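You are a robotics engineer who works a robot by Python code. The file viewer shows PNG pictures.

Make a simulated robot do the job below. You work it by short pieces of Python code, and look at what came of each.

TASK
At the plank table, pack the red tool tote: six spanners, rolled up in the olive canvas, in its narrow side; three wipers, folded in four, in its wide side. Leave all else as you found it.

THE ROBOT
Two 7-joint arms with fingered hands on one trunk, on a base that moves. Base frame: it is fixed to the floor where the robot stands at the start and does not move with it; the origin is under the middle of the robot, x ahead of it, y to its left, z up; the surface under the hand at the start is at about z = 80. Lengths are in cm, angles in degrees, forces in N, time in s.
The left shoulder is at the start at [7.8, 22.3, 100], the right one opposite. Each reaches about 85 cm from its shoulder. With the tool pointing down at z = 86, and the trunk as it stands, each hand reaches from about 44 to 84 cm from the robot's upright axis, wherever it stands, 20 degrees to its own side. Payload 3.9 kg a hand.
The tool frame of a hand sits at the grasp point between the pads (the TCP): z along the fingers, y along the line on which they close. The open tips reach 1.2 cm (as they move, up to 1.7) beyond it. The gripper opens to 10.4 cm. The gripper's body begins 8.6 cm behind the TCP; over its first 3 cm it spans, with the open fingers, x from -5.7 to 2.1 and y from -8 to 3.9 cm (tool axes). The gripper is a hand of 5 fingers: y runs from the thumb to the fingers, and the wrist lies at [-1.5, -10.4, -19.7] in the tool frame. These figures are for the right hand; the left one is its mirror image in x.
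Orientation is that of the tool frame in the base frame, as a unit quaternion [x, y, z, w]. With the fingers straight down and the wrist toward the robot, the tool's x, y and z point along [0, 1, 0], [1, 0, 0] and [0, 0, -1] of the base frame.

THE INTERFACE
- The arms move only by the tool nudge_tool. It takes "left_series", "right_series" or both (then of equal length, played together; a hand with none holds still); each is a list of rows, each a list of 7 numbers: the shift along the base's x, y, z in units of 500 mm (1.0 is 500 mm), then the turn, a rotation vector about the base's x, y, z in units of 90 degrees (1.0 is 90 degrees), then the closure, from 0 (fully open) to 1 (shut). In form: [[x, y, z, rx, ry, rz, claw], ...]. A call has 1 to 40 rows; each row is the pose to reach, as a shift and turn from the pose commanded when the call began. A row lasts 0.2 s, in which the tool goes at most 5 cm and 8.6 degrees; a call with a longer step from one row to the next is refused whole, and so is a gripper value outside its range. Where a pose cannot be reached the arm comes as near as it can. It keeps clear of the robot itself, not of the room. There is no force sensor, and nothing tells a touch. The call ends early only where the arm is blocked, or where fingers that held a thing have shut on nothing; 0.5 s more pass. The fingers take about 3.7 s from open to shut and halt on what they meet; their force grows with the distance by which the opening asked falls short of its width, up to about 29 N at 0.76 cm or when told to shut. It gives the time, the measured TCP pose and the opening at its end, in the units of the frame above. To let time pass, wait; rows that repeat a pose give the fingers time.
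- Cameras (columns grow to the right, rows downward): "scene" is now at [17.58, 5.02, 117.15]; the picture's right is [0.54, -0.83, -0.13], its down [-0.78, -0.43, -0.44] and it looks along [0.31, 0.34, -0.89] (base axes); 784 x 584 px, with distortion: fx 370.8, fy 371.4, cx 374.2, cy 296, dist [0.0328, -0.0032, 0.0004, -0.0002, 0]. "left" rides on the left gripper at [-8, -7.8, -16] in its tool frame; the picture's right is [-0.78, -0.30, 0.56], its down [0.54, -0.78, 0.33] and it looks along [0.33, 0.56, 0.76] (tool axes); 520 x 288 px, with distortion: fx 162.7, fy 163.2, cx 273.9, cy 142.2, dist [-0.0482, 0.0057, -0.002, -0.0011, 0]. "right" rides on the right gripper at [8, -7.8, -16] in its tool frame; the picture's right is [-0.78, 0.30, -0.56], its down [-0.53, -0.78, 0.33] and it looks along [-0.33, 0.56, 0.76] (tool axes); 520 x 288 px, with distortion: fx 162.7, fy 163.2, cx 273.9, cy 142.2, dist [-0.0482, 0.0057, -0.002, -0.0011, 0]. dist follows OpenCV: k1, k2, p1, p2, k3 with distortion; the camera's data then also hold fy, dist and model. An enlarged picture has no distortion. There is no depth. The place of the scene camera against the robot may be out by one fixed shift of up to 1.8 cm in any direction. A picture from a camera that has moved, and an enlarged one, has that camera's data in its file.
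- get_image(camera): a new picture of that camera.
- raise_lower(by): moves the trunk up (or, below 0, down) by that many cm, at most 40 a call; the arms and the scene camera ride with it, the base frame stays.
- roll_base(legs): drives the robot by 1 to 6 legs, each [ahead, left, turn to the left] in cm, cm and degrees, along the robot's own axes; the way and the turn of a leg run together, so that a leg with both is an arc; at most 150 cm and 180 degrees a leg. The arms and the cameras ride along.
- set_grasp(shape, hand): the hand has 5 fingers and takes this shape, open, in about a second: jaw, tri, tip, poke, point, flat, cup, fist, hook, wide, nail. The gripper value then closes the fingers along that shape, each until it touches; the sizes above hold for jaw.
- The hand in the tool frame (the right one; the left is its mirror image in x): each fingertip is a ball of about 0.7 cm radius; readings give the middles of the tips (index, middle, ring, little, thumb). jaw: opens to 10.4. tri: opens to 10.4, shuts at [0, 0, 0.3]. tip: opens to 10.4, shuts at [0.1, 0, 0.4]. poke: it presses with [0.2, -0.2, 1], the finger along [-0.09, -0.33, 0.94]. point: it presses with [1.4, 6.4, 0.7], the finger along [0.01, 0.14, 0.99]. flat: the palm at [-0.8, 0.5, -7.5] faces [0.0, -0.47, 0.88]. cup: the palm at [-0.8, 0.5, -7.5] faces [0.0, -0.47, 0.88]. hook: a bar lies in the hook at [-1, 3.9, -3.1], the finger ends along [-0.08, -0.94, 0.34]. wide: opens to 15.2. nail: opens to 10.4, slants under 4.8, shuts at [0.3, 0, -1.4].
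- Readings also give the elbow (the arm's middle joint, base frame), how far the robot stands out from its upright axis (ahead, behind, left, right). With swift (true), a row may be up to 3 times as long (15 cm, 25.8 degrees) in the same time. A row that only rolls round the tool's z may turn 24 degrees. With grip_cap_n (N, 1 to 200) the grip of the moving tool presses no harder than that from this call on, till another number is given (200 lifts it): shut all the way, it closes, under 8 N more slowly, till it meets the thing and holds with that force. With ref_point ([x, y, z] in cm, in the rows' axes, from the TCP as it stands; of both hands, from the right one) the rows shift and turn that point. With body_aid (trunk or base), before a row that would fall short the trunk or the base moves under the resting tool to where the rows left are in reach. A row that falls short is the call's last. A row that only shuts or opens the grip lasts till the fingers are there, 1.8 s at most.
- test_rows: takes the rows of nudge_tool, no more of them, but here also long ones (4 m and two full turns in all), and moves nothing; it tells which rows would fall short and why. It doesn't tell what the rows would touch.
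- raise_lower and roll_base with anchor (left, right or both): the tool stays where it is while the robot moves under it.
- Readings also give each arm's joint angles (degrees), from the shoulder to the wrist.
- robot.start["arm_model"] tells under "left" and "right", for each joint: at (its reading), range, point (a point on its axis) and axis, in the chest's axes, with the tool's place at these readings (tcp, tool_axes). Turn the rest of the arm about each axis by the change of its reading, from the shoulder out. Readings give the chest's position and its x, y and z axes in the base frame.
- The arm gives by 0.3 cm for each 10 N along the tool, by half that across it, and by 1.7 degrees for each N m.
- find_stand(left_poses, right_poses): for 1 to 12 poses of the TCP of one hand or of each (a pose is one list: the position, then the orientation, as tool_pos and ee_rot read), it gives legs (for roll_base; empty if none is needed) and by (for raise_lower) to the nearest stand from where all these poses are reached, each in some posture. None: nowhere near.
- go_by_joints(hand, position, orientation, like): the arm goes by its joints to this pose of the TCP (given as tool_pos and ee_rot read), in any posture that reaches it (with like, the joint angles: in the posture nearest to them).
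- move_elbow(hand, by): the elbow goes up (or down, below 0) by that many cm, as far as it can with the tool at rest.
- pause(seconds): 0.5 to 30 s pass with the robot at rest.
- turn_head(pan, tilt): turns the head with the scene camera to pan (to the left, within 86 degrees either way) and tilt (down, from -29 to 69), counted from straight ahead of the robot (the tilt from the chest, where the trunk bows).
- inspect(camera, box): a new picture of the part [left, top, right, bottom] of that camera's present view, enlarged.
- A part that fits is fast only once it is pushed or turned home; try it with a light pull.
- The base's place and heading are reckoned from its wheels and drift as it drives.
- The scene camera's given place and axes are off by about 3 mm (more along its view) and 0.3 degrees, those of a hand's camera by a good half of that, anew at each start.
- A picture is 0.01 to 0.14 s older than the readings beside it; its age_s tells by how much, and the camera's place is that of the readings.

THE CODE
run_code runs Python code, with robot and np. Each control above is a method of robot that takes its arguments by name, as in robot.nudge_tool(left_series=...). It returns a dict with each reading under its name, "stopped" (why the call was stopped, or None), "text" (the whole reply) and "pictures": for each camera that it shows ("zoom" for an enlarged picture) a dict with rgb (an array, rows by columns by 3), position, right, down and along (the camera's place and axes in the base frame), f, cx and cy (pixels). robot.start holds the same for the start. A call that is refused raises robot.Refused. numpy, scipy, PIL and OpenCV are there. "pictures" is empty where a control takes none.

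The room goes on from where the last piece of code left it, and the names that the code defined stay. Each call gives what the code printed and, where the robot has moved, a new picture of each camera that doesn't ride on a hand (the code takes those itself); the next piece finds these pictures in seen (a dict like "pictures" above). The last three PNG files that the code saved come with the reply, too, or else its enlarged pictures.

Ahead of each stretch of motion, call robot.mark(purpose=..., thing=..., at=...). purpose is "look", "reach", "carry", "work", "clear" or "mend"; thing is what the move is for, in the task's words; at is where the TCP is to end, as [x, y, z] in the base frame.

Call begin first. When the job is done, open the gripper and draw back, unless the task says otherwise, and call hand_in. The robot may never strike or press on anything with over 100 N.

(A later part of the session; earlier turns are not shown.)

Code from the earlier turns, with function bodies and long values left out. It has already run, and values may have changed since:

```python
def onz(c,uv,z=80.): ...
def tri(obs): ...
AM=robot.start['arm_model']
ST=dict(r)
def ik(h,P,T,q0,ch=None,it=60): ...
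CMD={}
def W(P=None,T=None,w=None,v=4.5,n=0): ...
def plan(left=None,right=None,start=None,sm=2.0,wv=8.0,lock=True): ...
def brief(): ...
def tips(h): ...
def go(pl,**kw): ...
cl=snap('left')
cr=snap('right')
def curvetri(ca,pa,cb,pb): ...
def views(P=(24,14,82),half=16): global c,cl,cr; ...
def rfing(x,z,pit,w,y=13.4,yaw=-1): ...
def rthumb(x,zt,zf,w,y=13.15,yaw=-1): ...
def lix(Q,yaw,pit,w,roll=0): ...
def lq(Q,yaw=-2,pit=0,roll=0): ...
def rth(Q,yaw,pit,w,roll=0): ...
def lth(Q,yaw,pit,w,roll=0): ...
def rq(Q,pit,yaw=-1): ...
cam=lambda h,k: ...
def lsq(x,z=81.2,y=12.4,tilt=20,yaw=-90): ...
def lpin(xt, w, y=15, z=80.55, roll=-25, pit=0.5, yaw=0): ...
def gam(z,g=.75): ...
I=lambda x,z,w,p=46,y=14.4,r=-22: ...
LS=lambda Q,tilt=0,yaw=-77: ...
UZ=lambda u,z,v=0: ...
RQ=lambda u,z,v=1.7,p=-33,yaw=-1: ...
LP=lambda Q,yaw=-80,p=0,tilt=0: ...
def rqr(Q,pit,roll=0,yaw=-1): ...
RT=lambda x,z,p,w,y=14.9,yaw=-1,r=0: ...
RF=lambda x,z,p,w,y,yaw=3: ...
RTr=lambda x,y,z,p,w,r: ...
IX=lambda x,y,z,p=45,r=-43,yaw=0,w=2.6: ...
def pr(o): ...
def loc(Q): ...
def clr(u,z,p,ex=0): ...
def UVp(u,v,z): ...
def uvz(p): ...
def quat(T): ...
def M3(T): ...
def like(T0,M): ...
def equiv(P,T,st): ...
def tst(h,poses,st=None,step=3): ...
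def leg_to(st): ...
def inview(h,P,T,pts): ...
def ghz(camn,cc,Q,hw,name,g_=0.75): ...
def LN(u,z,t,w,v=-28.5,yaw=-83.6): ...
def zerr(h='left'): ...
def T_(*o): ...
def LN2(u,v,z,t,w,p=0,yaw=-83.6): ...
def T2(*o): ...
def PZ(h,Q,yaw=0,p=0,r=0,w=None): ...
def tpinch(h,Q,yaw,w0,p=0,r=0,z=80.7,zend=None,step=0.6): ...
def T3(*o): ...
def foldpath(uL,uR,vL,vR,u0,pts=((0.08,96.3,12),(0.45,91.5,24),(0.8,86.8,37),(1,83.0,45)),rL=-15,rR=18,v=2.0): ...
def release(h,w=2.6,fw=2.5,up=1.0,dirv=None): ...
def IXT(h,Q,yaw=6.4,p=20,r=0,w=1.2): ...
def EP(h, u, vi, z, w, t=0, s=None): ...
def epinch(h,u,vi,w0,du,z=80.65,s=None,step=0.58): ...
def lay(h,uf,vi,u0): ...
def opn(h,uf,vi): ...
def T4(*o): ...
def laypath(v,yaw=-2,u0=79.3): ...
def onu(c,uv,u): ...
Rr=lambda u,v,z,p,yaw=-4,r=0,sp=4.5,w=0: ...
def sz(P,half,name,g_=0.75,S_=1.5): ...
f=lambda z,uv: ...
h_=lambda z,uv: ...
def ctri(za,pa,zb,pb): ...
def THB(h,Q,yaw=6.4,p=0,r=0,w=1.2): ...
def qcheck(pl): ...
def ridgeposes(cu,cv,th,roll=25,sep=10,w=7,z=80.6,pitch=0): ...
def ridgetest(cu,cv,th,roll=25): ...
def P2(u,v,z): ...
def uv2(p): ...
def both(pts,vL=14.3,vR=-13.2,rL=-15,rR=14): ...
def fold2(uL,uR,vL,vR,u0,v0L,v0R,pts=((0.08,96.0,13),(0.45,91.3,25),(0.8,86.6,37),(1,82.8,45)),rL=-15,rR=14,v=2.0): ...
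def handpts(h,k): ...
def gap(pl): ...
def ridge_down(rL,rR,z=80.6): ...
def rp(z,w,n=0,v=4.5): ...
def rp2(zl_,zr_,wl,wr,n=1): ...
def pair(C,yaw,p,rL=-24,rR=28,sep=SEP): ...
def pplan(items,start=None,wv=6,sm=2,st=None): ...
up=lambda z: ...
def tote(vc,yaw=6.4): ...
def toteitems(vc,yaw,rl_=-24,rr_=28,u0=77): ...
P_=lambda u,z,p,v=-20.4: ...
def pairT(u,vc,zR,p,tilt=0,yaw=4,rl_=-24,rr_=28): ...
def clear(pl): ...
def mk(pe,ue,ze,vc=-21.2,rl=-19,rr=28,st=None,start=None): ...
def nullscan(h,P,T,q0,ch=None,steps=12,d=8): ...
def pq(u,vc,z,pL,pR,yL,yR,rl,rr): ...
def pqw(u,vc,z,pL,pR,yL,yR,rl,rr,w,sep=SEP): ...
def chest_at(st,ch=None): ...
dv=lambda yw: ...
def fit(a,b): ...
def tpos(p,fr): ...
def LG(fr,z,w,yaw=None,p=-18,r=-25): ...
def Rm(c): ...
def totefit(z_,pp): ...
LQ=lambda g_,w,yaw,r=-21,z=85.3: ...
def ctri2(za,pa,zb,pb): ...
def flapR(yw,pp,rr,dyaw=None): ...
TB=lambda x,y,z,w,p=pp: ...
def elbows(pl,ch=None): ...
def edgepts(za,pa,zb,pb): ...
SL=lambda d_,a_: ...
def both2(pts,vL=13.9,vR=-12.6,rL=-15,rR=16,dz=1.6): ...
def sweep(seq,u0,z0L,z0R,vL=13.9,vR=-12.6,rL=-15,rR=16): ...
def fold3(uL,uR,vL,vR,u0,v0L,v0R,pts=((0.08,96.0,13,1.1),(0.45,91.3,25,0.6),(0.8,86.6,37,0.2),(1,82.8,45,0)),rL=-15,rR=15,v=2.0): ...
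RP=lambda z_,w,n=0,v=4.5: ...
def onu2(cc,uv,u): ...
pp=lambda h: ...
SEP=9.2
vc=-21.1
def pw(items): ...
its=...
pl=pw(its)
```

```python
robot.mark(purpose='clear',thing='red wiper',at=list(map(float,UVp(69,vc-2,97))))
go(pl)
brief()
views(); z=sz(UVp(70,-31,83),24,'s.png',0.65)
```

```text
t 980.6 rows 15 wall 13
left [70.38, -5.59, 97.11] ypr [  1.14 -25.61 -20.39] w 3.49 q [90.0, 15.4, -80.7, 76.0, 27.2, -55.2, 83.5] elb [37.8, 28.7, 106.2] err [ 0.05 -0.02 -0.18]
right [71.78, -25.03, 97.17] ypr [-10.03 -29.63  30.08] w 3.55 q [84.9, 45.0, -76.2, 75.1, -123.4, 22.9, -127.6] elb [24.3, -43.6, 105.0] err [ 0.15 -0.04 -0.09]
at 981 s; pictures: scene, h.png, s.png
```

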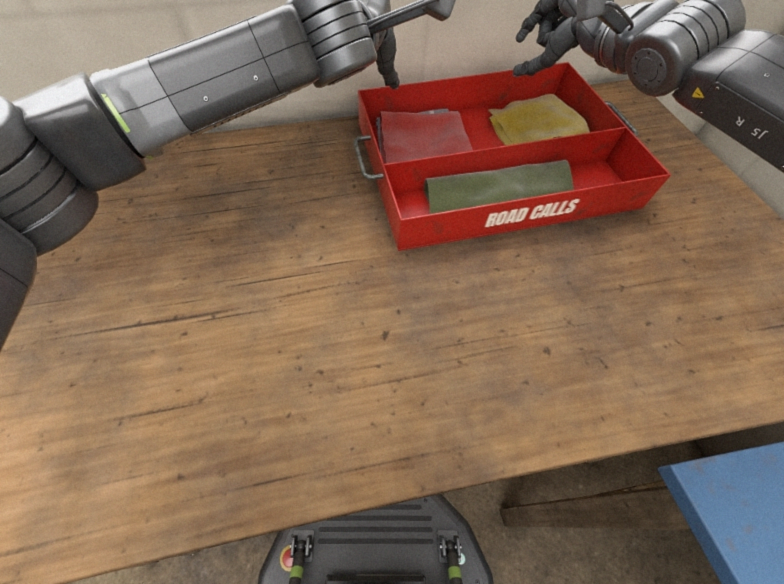

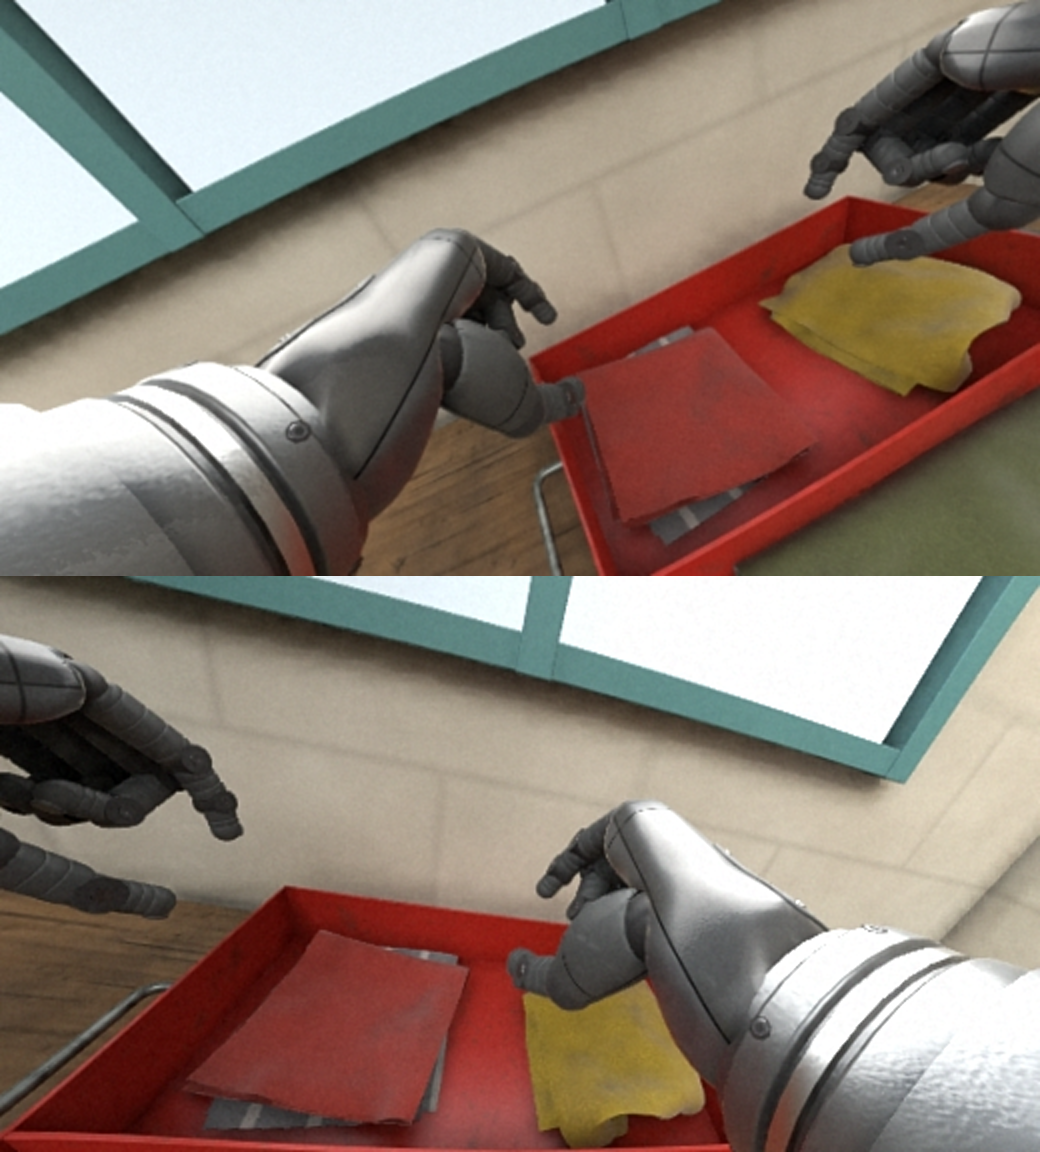

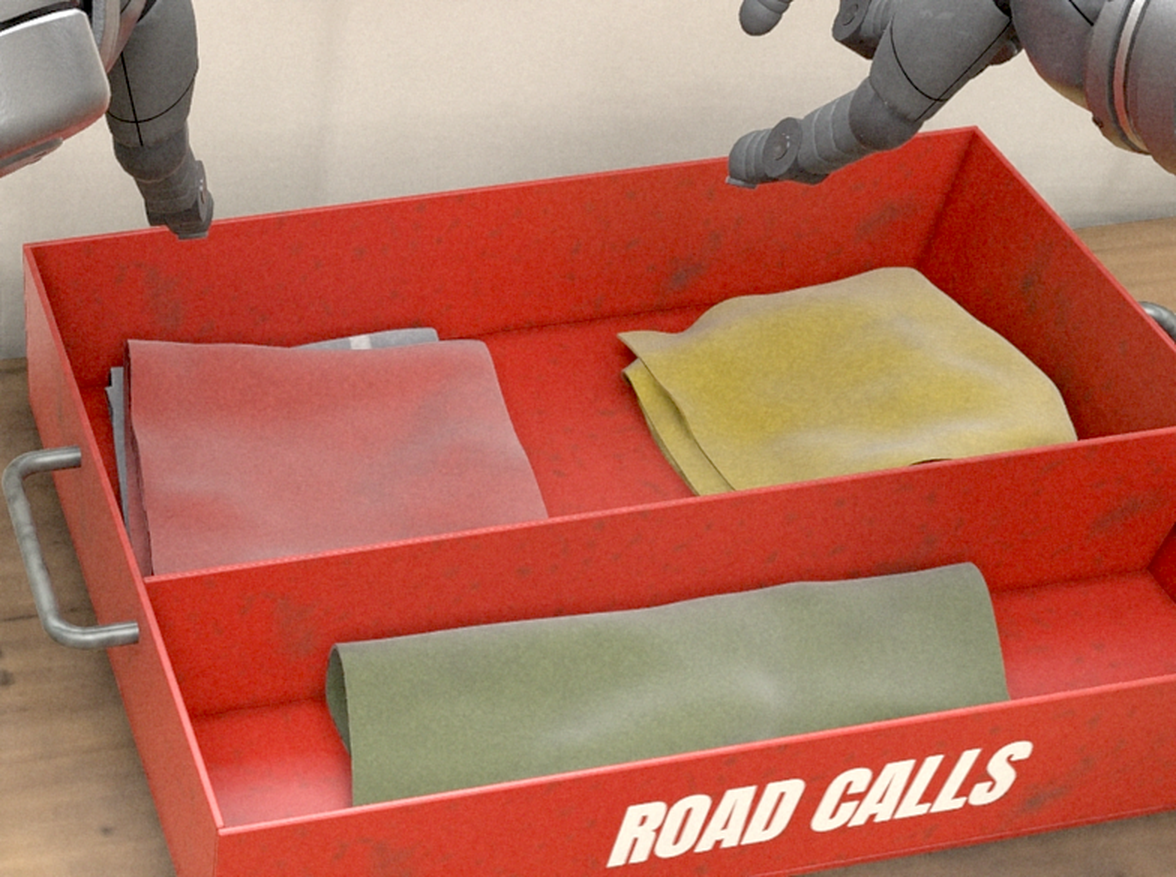

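```python
Y0=UVp(70.5,-43,82.5)
zl=ghz('left',cl,Y0,85,'a.png',0.6); zr=ghz('right',cr,UVp(68,-42,82.5),85,'b.png',0.6); z=sz(Y0,13,'s.png',0.7)
```

```text
at 981 s; pictures: a.png, b.png, s.png
```

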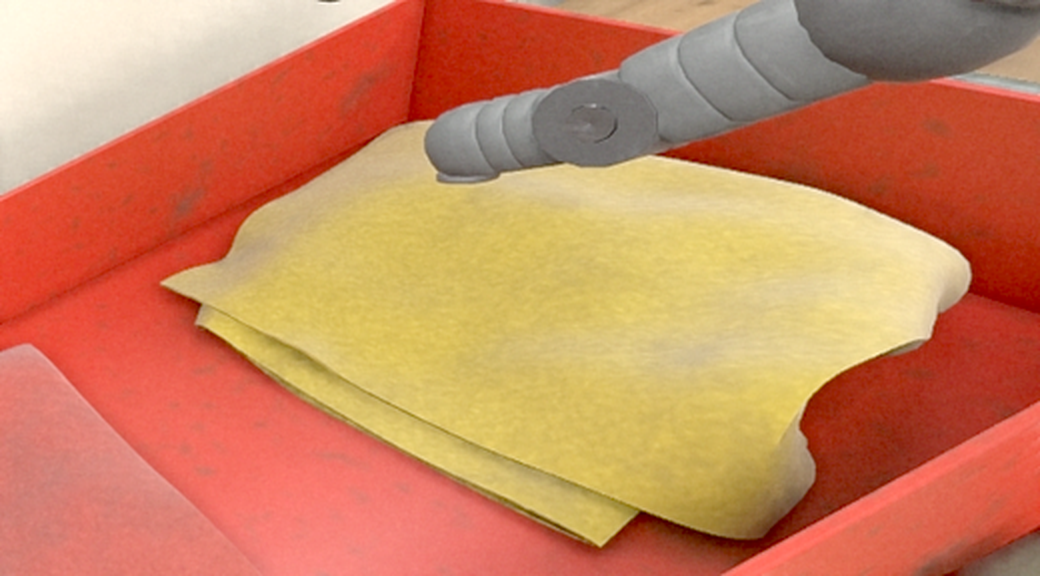

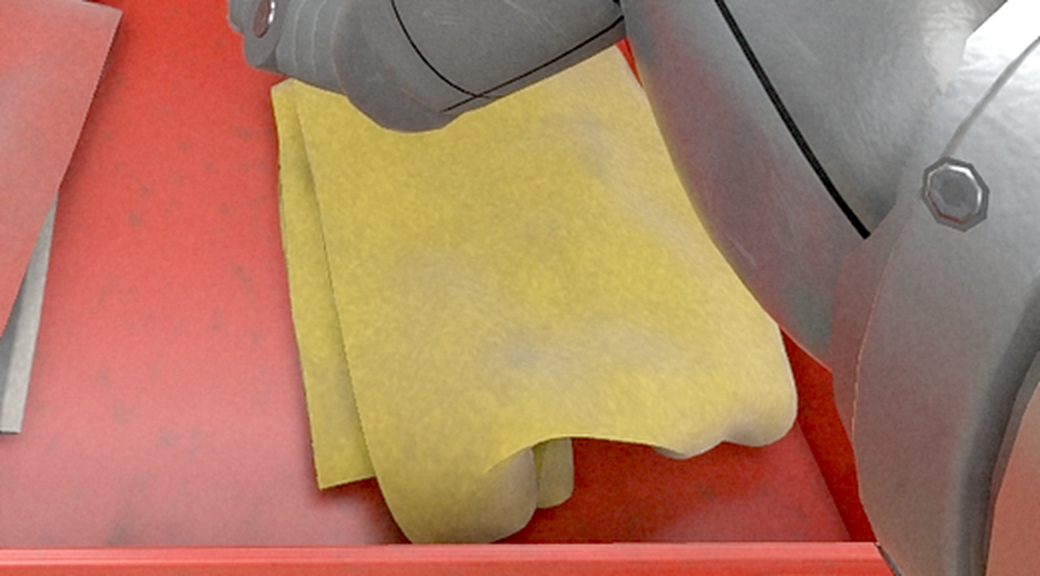

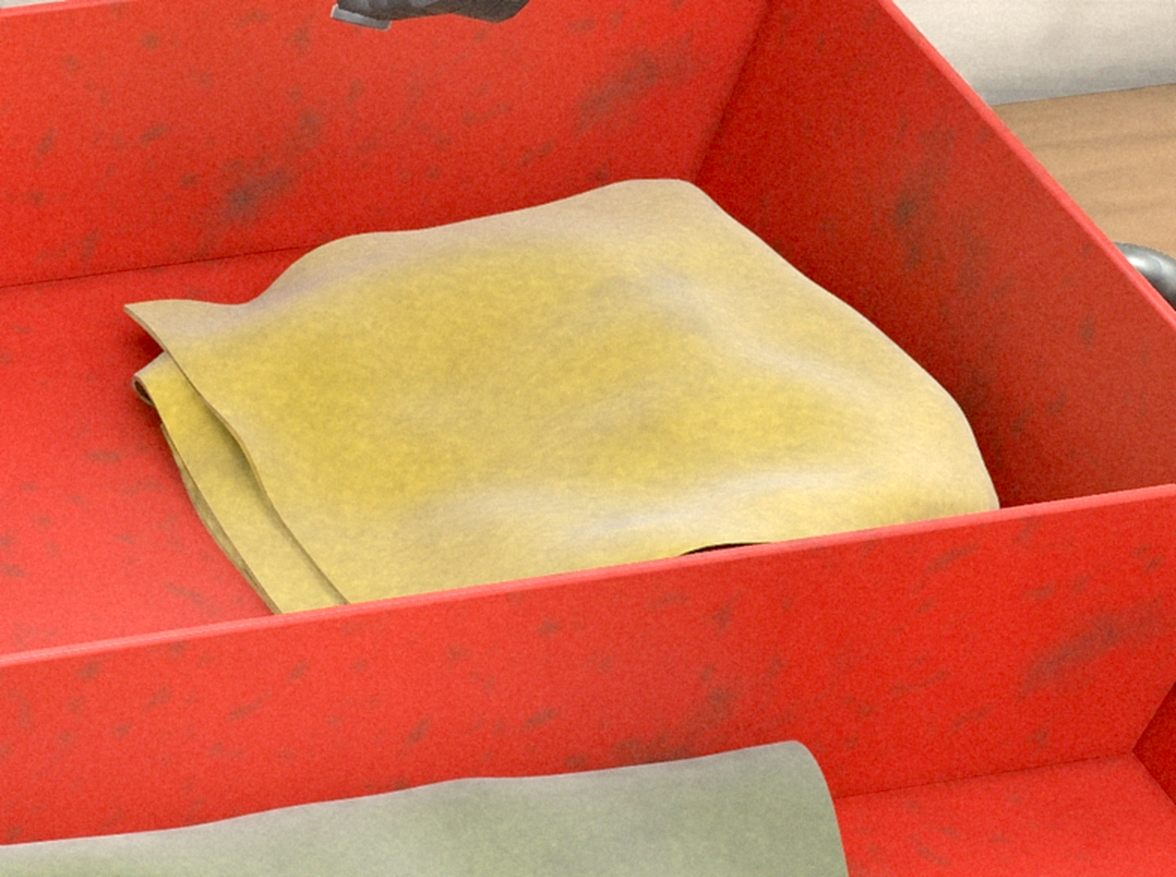

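```python
for nm,o in dict(tip=[h_(zl,(160,284)),f(z,(125,305))],loop=[h_(zl,(197,320)),f(z,(134,383)),h_(zr,(272,88))],infold=[h_(zl,(601,546)),h_(zr,(320,489))]).items():
    P,e=tri(o); print(nm,uvz(P),np.round(e,2))
print(ST['chest position'],ST['chest axes'],ST['trunk travel left (down, up)'],ST['stands out'])
zl2=ghz('left',cl,UVp(76,-37,82.5),44,'a.png',0.6); z2=sz(UVp(76,-37,82.5),6,'s.png',0.7)
```

```text
tip [ 78.48 -35.41  81.65] [0.05 0.05]
loop [ 76.29 -34.97  81.3 ] [0.09 0.08 0.06]
infold [ 64.4  -36.31  80.78] [0.02 0.02]
[0.05, 2.38, 109.86] [[0.9903, -0.0772, -0.1153], [0.0779, 0.997, 0.0012], [0.1148, -0.0101, 0.9933]] [-21.4, 17.7] [78.0, 41.0, 36.0, 51.0]
at 981 s; pictures: a.png, s.png
```

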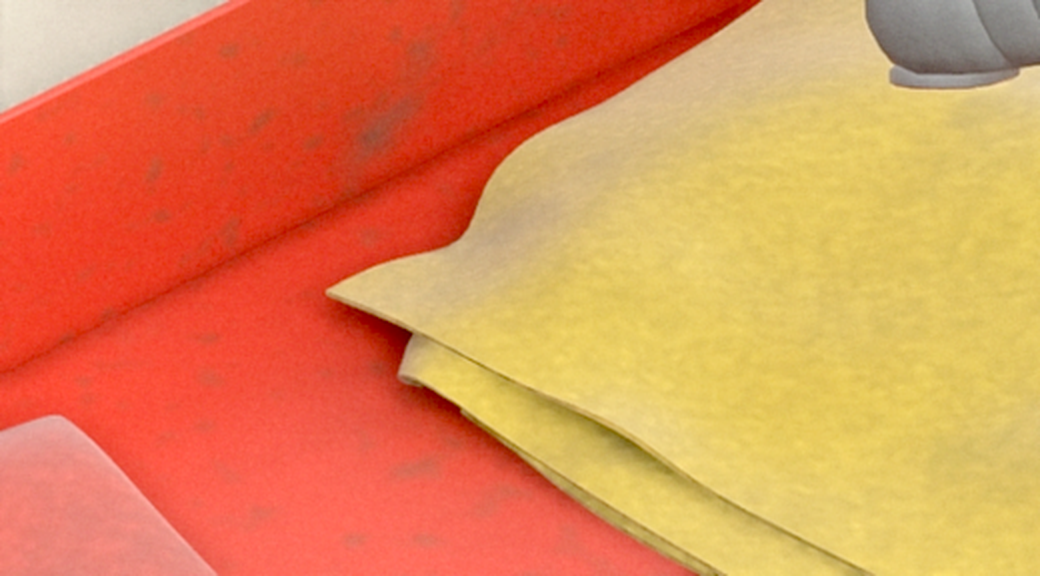

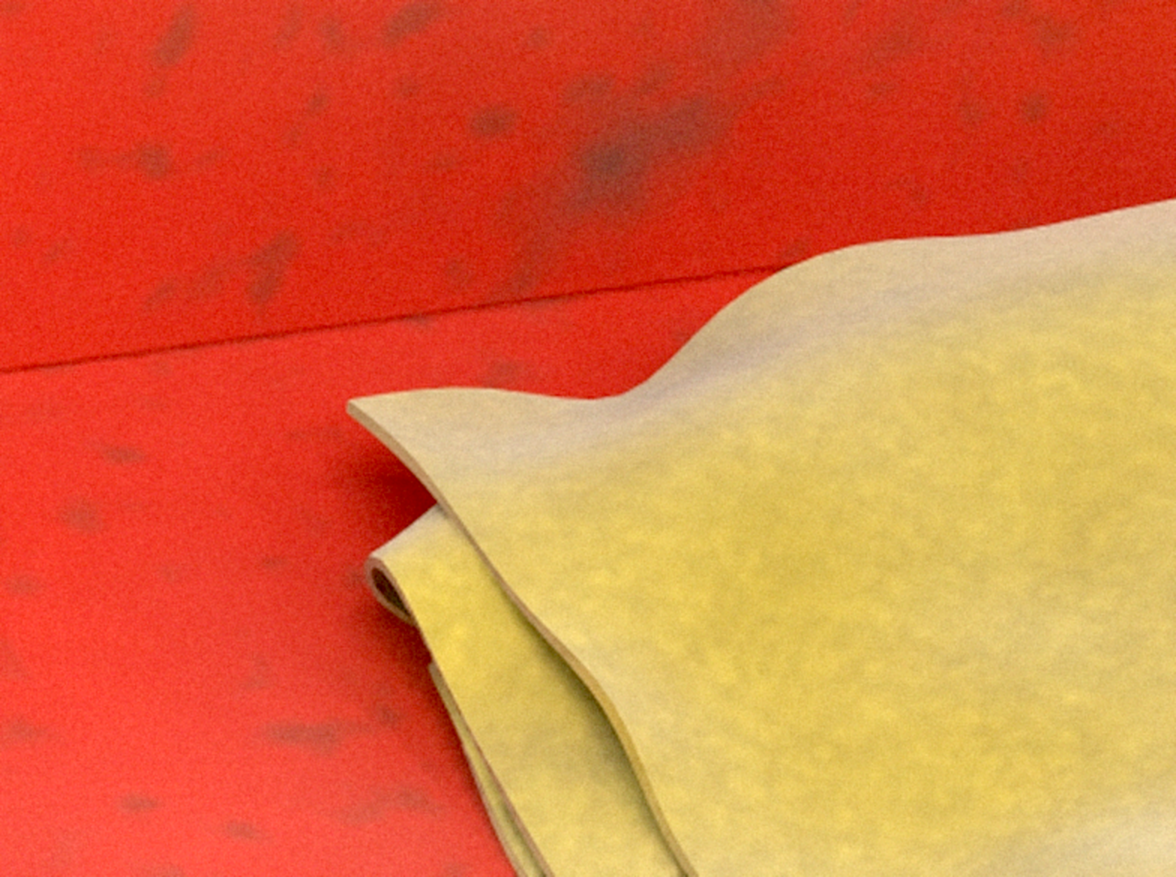

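```python
def etr(za,pa,sa,zb,pb,sb):
    pb=np.array(pb,float)/sb;tt_=np.linspace(0,len(pb)-1,300);B=np.c_[np.interp(tt_,range(len(pb)),pb[:,0]),np.interp(tt_,range(len(pb)),pb[:,1])]; out=[]
    for uv in pa:
        rs=[tri([(za,(uv[0]/sa,uv[1]/sa)),(zb,tuple(p))]) for p in B]; i=int(np.argmin([r[1][0] for r in rs])); out.append(rs[i][0]); print(uv,uvz(rs[i][0]),round(rs[i][1][0],2))
    return np.array(out)
print('top left edge');E=etr(z2,[(350,407),(440,500),(520,600),(590,680),(640,770),(690,875)],1.5,zl2,[(327,293),(415,335),(520,385),(620,430),(700,485),(860,570)],2)
print('2nd layer edge');E2=etr(z2,[(385,565),(420,630),(470,740),(545,870)],1.5,zl2,[(400,372),(465,405),(560,475),(715,572)],2)
print('far edge');E3=etr(z2,[(460,388),(600,398),(700,330),(860,243),(1000,232)],1.5,zl2,[(327,290),(390,262),(460,240),(490,180),(540,132),(620,95),(750,5)],2)
def reach(h,P,T,ch=None,q0=None):
    q,e,pts=ik(h,P,T,np.array(ST[h+'_joint angles'],float) if q0 is None else q0,ch,120); return np.round(q).astype(int).tolist(),round(float(e),1),np.round(pts[3]).tolist()
for yw in (-50,-35,-20,0,20,45,70):
    for p in (-35,-20,0,15):
        P,T,w=PZ('right',UVp(76.5,-37,82),yw,p,0,2.5); print(yw,p,reach('right',P,T),clear({'right':[[P,T,w]]}))
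```

```text
top left edge
(350, 407) [ 77.38 -34.87  82.35] 0.0
(440, 500) [ 74.27 -34.41  83.35] 0.0
(520, 600) [ 73.12 -34.92  82.96] 0.0
(590, 680) [ 67.74 -32.72  85.94] 0.0
(640, 770) [ 68.64 -34.06  84.25] 0.0
(690, 875) [ 75.   -38.93  78.07] 0.0
2nd layer edge
(385, 565) [ 70.5  -31.92  85.39] 0.0
(420, 630) [ 69.89 -32.12  85.1 ] 0.0
(470, 740) [ 73.44 -35.02  81.22] 0.0
(545, 870) [ 70.89 -34.76  81.54] 0.0
far edge
(460, 388) [ 78.38 -36.59  81.73] 0.0
(600, 398) [ 78.39 -38.22  81.41] 0.0
(700, 330) [ 78.94 -39.44  81.68] 0.0
(860, 243) [ 79.25 -41.15  82.23] 0.01
(1000, 232) [ 79.29 -42.74  82.14] 0.0
-50 -35 ([85, 0, -113, 19, -152, 57, -77], 2.7, [33.0, -17.0, 100.0]) {'rdiv': 1.7, 'rfar': 2.6}
-50 -20 ([85, 2, -92, 19, -152, 56, -94], 3.4, [34.0, -18.0, 103.0]) {'rfar': 1.9, 'rwall': 4.7}
-50 0 ([89, -1, -95, 4, -120, 53, -116], 5.8, [34.0, -24.0, 105.0]) {'rfar': 1.2, 'rwall': 2.2}
-50 15 ([90, 2, -94, 4, -106, 58, -125], 8.2, [34.0, -26.0, 106.0]) {'rfar': 0.0, 'rwall': -0.3}
-35 -35 ([83, -1, -108, 13, -158, 42, -84], 0.0, [34.0, -21.0, 101.0]) {'rdiv': 0.7, 'rfar': 2.4}
-35 -20 ([85, -3, -84, 4, -149, 38, -114], 1.3, [34.0, -21.0, 103.0]) {'rfar': 1.5, 'rwall': 4.5}
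-35 0 ([89, 1, -107, 5, -100, 46, -133], 4.8, [34.0, -25.0, 106.0]) {'rfar': 0.5, 'rwall': 2.6}
-35 15 ([92, 10, -102, 19, -98, 54, -133], 7.8, [35.0, -22.0, 105.0]) {'rfar': -0.1, 'rwall': 1.2}
-20 -35 ([89, 13, -118, 36, -162, 34, -74], 0.0, [33.0, -29.0, 104.0]) {'rdiv': 1.1, 'rfar': 2.3}
-20 -20 ([84, 5, -79, 12, -141, 31, -133], 0.0, [34.0, -23.0, 103.0]) {'rfar': 1.2, 'rwall': 4.2}
-20 0 ([92, 9, -113, 19, -92, 40, -143], 4.3, [34.0, -22.0, 104.0]) {'rfar': 0.0, 'rwall': 2.2}
-20 15 ([92, 11, -104, 19, -90, 50, -150], 7.8, [35.0, -23.0, 105.0]) {'rfar': -0.7, 'rwall': 0.6}
0 -35 ([76, 21, -74, 36, -159, 12, -128], 0.0, [31.0, -33.0, 99.0]) {'rdiv': 1.2, 'rfar': 2.3, 'rnear': 4.7}
0 -20 ([87, 14, -101, 21, -90, 19, -170], 0.5, [33.0, -29.0, 104.0]) {'rfar': 1.1, 'rwall': 4.1}
0 0 ([90, 10, -100, 17, -90, 37, -170], 4.4, [34.0, -27.0, 105.0]) {'rfar': -0.3, 'rwall': 2.0}
0 15 ([92, 14, -99, 23, -90, 46, -170], 8.0, [35.0, -23.0, 106.0]) {'rfar': -1.0, 'rwall': 0.3}
20 -35 ([84, 12, -145, 7, -127, -30, -97], 0.8, [33.0, -28.0, 101.0]) {'rdiv': 1.2, 'rfar': 2.3}
20 -20 ([91, 23, -111, 40, -90, 10, -170], 4.8, [32.0, -34.0, 106.0]) {'rfar': 1.3, 'rwall': 4.3}
20 0 ([92, 19, -103, 35, -97, 31, -170], 7.6, [33.0, -31.0, 108.0]) {'rfar': -0.1, 'rwall': 2.1}
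20 15 ([93, 16, -103, 31, -97, 42, -170], 10.2, [34.0, -29.0, 109.0]) {'rfar': -0.8, 'rwall': 0.4}
45 -35 ([90, 18, -143, 19, -131, -45, -108], 6.1, [32.0, -29.0, 101.0]) {'rright': 0.9, 'rdiv': 0.8, 'rfar': 2.2, 'rwall': 4.7}
45 -20 ([88, 12, -145, 4, -153, -49, -86], 6.4, [33.0, -31.0, 106.0]) {'rdiv': 4.9, 'rfar': 1.2, 'rwall': 3.1}
45 0 ([103, 21, -136, 49, -86, 10, -170], 12.6, [32.0, -35.0, 109.0]) {'rfar': -0.3, 'rwall': 1.0}
45 15 ([105, 17, -137, 46, -86, 23, -170], 14.3, [33.0, -33.0, 110.0]) {'rfar': -0.8, 'rwall': -0.4}
70 -35 ([85, 15, -145, 4, -139, -67, -107], 11.6, [32.0, -33.0, 105.0]) {'rright': 1.3, 'rdiv': 1.5, 'rfar': 0.7, 'rwall': 2.9}
70 -20 ([88, 13, -145, 4, -154, -64, -101], 11.0, [33.0, -31.0, 107.0]) {'rfar': 0.3, 'rwall': 2.0}
70 0 ([95, 16, -145, 19, -162, -53, -102], 11.3, [33.0, -28.0, 104.0]) {'rfar': -0.4, 'rwall': 0.8}
70 15 ([106, 18, -145, 57, -106, 6, -170], 17.3, [33.0, -32.0, 113.0]) {'rfar': -0.8, 'rwall': 0.0}
at 981 s; pictures: none, as the robot has not moved
```

```python
print('top left edge');E=etr(zr,[(297,100),(308,150),(320,205),(330,260),(342,320),(356,385),(372,460),(392,520)],2,zl,[(160,284),(205,305),(260,330),(305,352),(345,380),(430,422),(540,470),(640,510),(710,534),(755,540)],2)
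print('2nd layer edge');E2=etr(zr,[(275,120),(282,220),(297,340),(312,440)],2,zl,[(197,320),(235,345),(285,385),(400,445),(500,497),(601,546)],2)
zl3=ghz('left',cl,UVp(68,-37,82),50,'a.png',0.6)
for nm,p in dict(redFR=(123,10),redmid=(60,190)).items(): print(nm,uvz(onz(zr,np.array(p)/2,83)))
```

```text
top left edge
(297, 100) [ 75.64 -35.79  81.62] 0.01
(308, 150) [ 73.68 -36.14  81.54] 0.01
(320, 205) [ 72.2  -36.66  80.83] 0.0
(330, 260) [ 70.51 -36.96  80.62] 0.01
(342, 320) [ 68.64 -37.21  80.68] 0.02
(356, 385) [ 66.87 -37.48  80.78] 0.0
(372, 460) [ 64.96 -37.69  81.08] 0.0
(392, 520) [ 63.65 -38.05  81.2 ] 0.01
2nd layer edge
(275, 120) [ 74.93 -35.03  81.32] 0.0
(282, 220) [ 71.74 -35.41  80.57] 0.0
(297, 340) [ 68.05 -35.81  80.66] 0.01
(312, 440) [ 65.52 -36.15  80.71] 0.0
redFR [ 77.62 -29.07  83.  ]
redmid [ 70.53 -28.27  83.  ]
at 981 s; pictures: a.png
```

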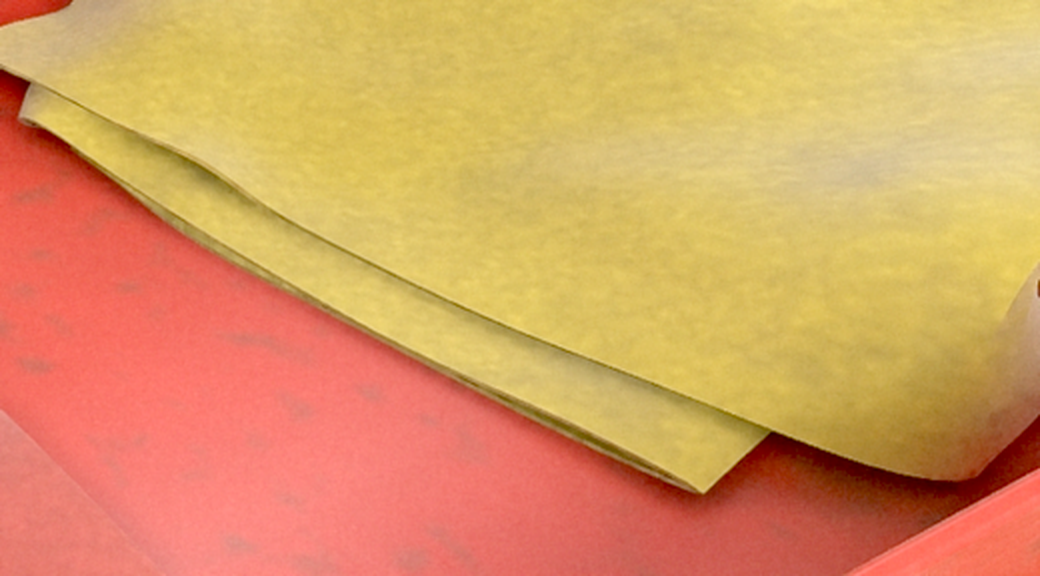

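```python
print(AM['right']['range'],AM['left']['range'])
for yw in (-25,-15,-5,5):
    for p in (-8,-3):
        for rl in (0,15,30):
            P,T,w=PZ('right',UVp(71.5,-39.2,81.7),yw,p,rl,4); print(yw,p,rl,reach('right',P,T),clear({'right':[[P,T,w]]}))
```

```text
[[-66.0, 170.0], [-23.0, 147.0], [-147.0, 147.0], [2.0, 144.0], [-164.0, 164.0], [-115.0, 115.0], [-172.0, 172.0]] [[-66.0, 170.0], [-23.0, 147.0], [-147.0, 147.0], [2.0, 144.0], [-164.0, 164.0], [-115.0, 115.0], [-172.0, 172.0]]
-25 -8 0 ([86, 16, -83, 31, -131, 49, -131], 0.0, [33.0, -30.0, 104.0]) {}
-25 -8 15 ([83, 25, -80, 40, -122, 40, -130], 0.0, [31.0, -35.0, 103.0]) {'rdiv': 4.4}
-25 -8 30 ([80, 30, -78, 41, -104, 29, -140], 0.0, [29.0, -37.0, 102.0]) {'rright': 4.0, 'rdiv': 2.8}
-25 -3 0 ([89, 6, -82, 7, -118, 47, -149], 0.1, [34.0, -24.0, 105.0]) {'rfar': 4.9}
-25 -3 15 ([86, 21, -81, 29, -111, 42, -141], 0.0, [32.0, -32.0, 104.0]) {}
-25 -3 30 ([82, 26, -77, 33, -95, 34, -148], 0.0, [30.0, -35.0, 102.0]) {'rright': 3.8, 'rdiv': 3.5}
-15 -8 0 ([87, 20, -86, 33, -121, 43, -143], 0.0, [32.0, -32.0, 104.0]) {}
-15 -8 15 ([85, 25, -84, 34, -101, 35, -154], 0.0, [31.0, -34.0, 103.0]) {'rdiv': 4.5}
-15 -8 30 ([78, 26, -66, 32, -90, 34, -170], 0.5, [30.0, -35.0, 101.0]) {'rright': 3.8, 'rdiv': 2.9}
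-15 -3 0 ([88, 11, -85, 15, -109, 45, -159], 0.0, [34.0, -27.0, 105.0]) {'rfar': 4.6}
-15 -3 15 ([87, 18, -82, 19, -91, 41, -167], 0.0, [33.0, -31.0, 104.0]) {}
-15 -3 30 ([80, 24, -65, 26, -90, 39, -170], 0.9, [31.0, -34.0, 102.0]) {'rright': 3.6, 'rdiv': 3.7}
-5 -8 0 ([88, 21, -90, 31, -105, 38, -162], 0.0, [32.0, -33.0, 105.0]) {'rdiv': 4.8, 'rfar': 4.8}
-5 -8 15 ([85, 26, -84, 33, -90, 34, -170], 1.1, [31.0, -35.0, 103.0]) {'rdiv': 4.5}
-5 -8 30 ([78, 30, -68, 38, -90, 34, -170], 3.2, [29.0, -37.0, 101.0]) {'rright': 3.8, 'rdiv': 3.1}
-5 -3 0 ([90, 16, -98, 21, -90, 40, -170], 0.5, [33.0, -30.0, 106.0]) {'rfar': 4.5}
-5 -3 15 ([86, 23, -83, 29, -90, 39, -170], 1.8, [32.0, -34.0, 104.0]) {'rfar': 4.7}
-5 -3 30 ([80, 27, -68, 34, -90, 39, -170], 3.4, [30.0, -36.0, 101.0]) {'rright': 3.7, 'rdiv': 4.0, 'rfar': 4.8}
5 -8 0 ([91, 24, -102, 37, -90, 31, -170], 1.3, [32.0, -34.0, 106.0]) {'rdiv': 4.6, 'rfar': 4.8}
5 -8 15 ([86, 30, -88, 41, -90, 32, -170], 3.6, [30.0, -37.0, 104.0]) {'rdiv': 4.6, 'rfar': 4.8}
5 -8 30 ([79, 32, -71, 43, -90, 35, -170], 5.9, [28.0, -38.0, 101.0]) {'rright': 3.6, 'rdiv': 3.6, 'rfar': 4.8}
5 -3 0 ([92, 22, -102, 34, -90, 36, -170], 2.2, [32.0, -33.0, 106.0]) {'rfar': 4.5}
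5 -3 15 ([87, 27, -87, 38, -90, 37, -170], 4.1, [31.0, -36.0, 104.0]) {'rfar': 4.5}
5 -3 30 ([80, 30, -71, 40, -90, 40, -170], 6.1, [29.0, -37.0, 102.0]) {'rright': 3.6, 'rdiv': 4.6, 'rfar': 4.5}
at 981 s; pictures: none, as the robot has not moved
```

```python
Q=UVp(71.4,-39.3,81.7); YY=-14
ws=[W(*PZ('right',UVp(70.5,-37,90),YY,-14,10,4),v=3.5),W(*PZ('right',Q+up(3.5),YY,-6,0,4),v=2.2),W(*PZ('right',Q+up(1.5),YY,-5,0,4),v=1.2)]
pl=plan(right=ws)
print(qcheck(pl),elbows(pl),clear(pl))
robot.mark(purpose='mend',thing='yellow wiper',at=list(map(float,Q)))
go(pl); brief(); print([uvz(t) for t in tips('right')])
views(); zl=ghz('left',cl,Q,55,'a.png',0.6); zr=ghz('right',cr,Q,70,'b.png',0.6); z=sz(Q,9,'s.png',0.7)
```

```text
OK {'right': ([25.0, -44.0, 105.0], [89, 17, -85, 27, -115, 46, -152], np.float64(0.0))} {'rfar': 4.8}
t 983.1 rows 10 wall 4
left [70.38, -5.56, 97.13] ypr [  1.14 -25.61 -20.39] w 3.49 q [90.1, 15.4, -80.7, 76.1, 27.3, -55.3, 83.5] elb [37.8, 28.7, 106.2] err [ 0.05  0.01 -0.16]
right [75.48, -31.09, 83.42] ypr [-13.9   -4.81   0.02] w 3.93 q [88.8, 17.0, -84.7, 26.4, -113.6, 45.7, -153.4] elb [32.9, -30.1, 105.4] err [ 0.17 -0.   -0.13]
[array([ 74.16, -40.29,  83.25]), array([ 70.53, -39.82,  88.04]), array([ 69.57, -41.31,  88.88]), array([ 69.05, -42.23,  89.53]), array([ 69.02, -38.38,  82.95])]
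at 983 s; pictures: scene, a.png, b.png, s.png
```

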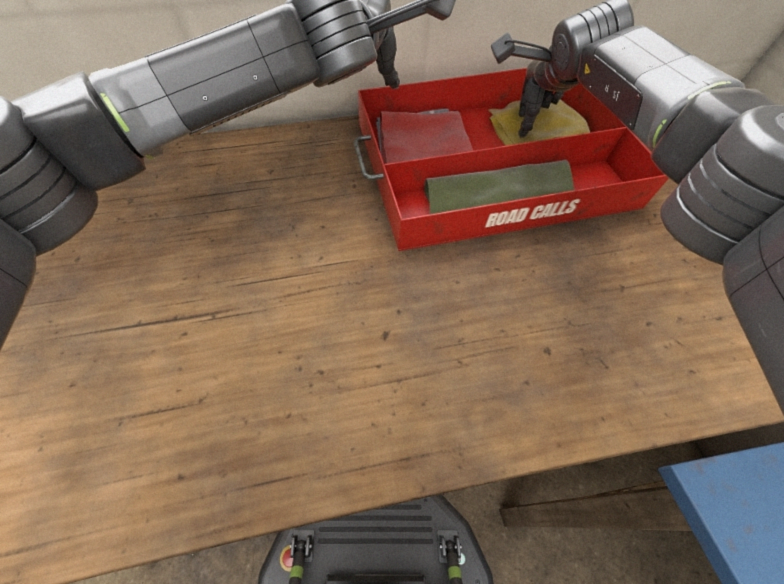

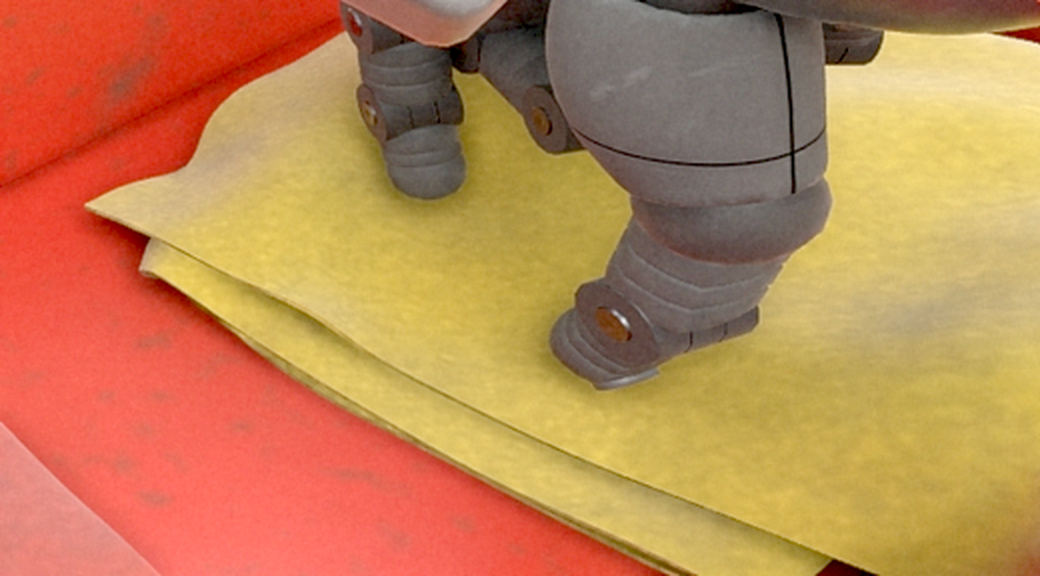

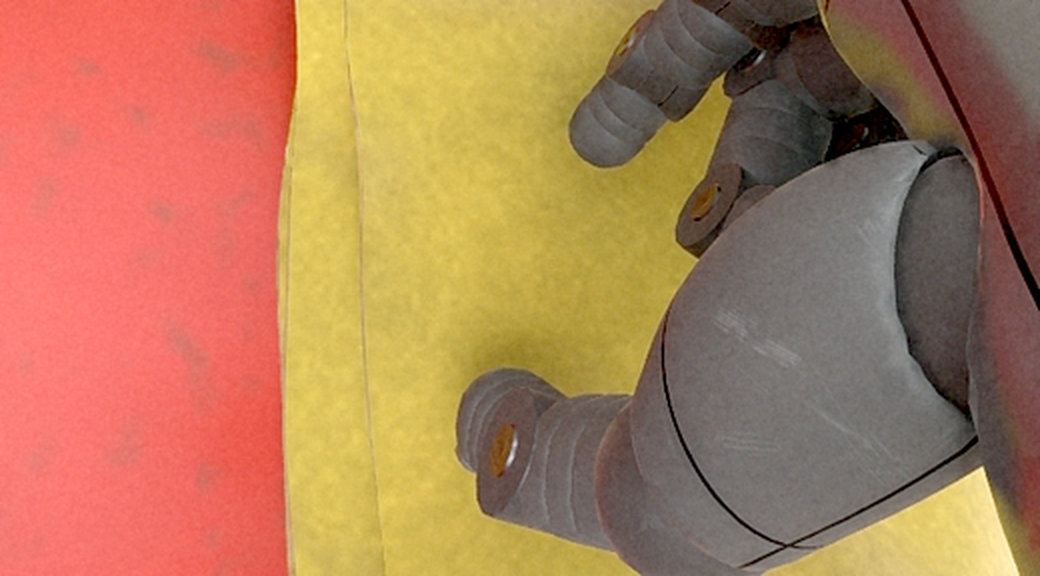

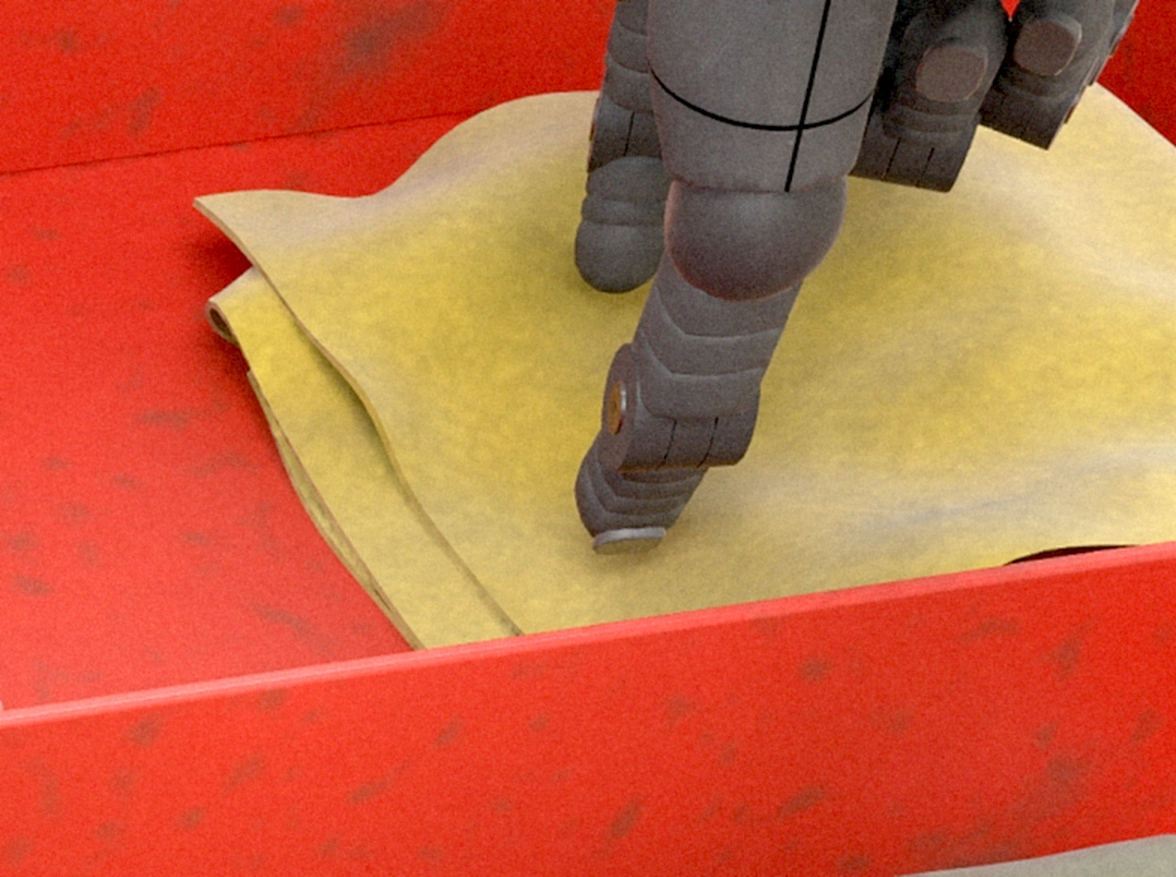

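```python
Q=UVp(71.4,-39.1,81.95)
ws=tpinch('right',Q,YY,4,p=-4,r=0,z=81.95,zend=81.9)[1:]
pl=plan(right=ws)
print(qcheck(pl),clear(pl))
go(pl,grip_cap_n=15); brief(); print([uvz(t) for t in tips('right')])
views(); zl=ghz('left',cl,Q,55,'a.png',0.6); zr=ghz('right',cr,Q,90,'b.png',0.6); z=sz(Q,9,'s.png',0.7)
```

```text
OK {'rfar': 4.8}
t 987.8 rows 13 wall 23
left [70.36, -5.58, 97.13] ypr [  1.14 -25.61 -20.39] w 3.49 q [90.1, 15.4, -80.7, 76.1, 27.3, -55.3, 83.5] elb [37.8, 28.7, 106.2] err [ 0.03 -0.01 -0.16]
right [75.39, -30.98, 82.14] ypr [-13.8   -3.62  -0.22] w 0.7 q [88.0, 14.4, -83.8, 21.2, -111.8, 45.2, -157.1] elb [33.3, -28.7, 104.9] err [ 0.1  -0.09 -0.11]
[array([ 72.27, -39.31,  81.93]), array([ 70.69, -39.76,  87.9 ]), array([ 69.81, -41.2 ,  88.6 ]), array([ 69.24, -42.21,  89.11]), array([ 70.92, -38.86,  81.85])]
at 988 s; pictures: scene, a.png, b.png, s.png
```

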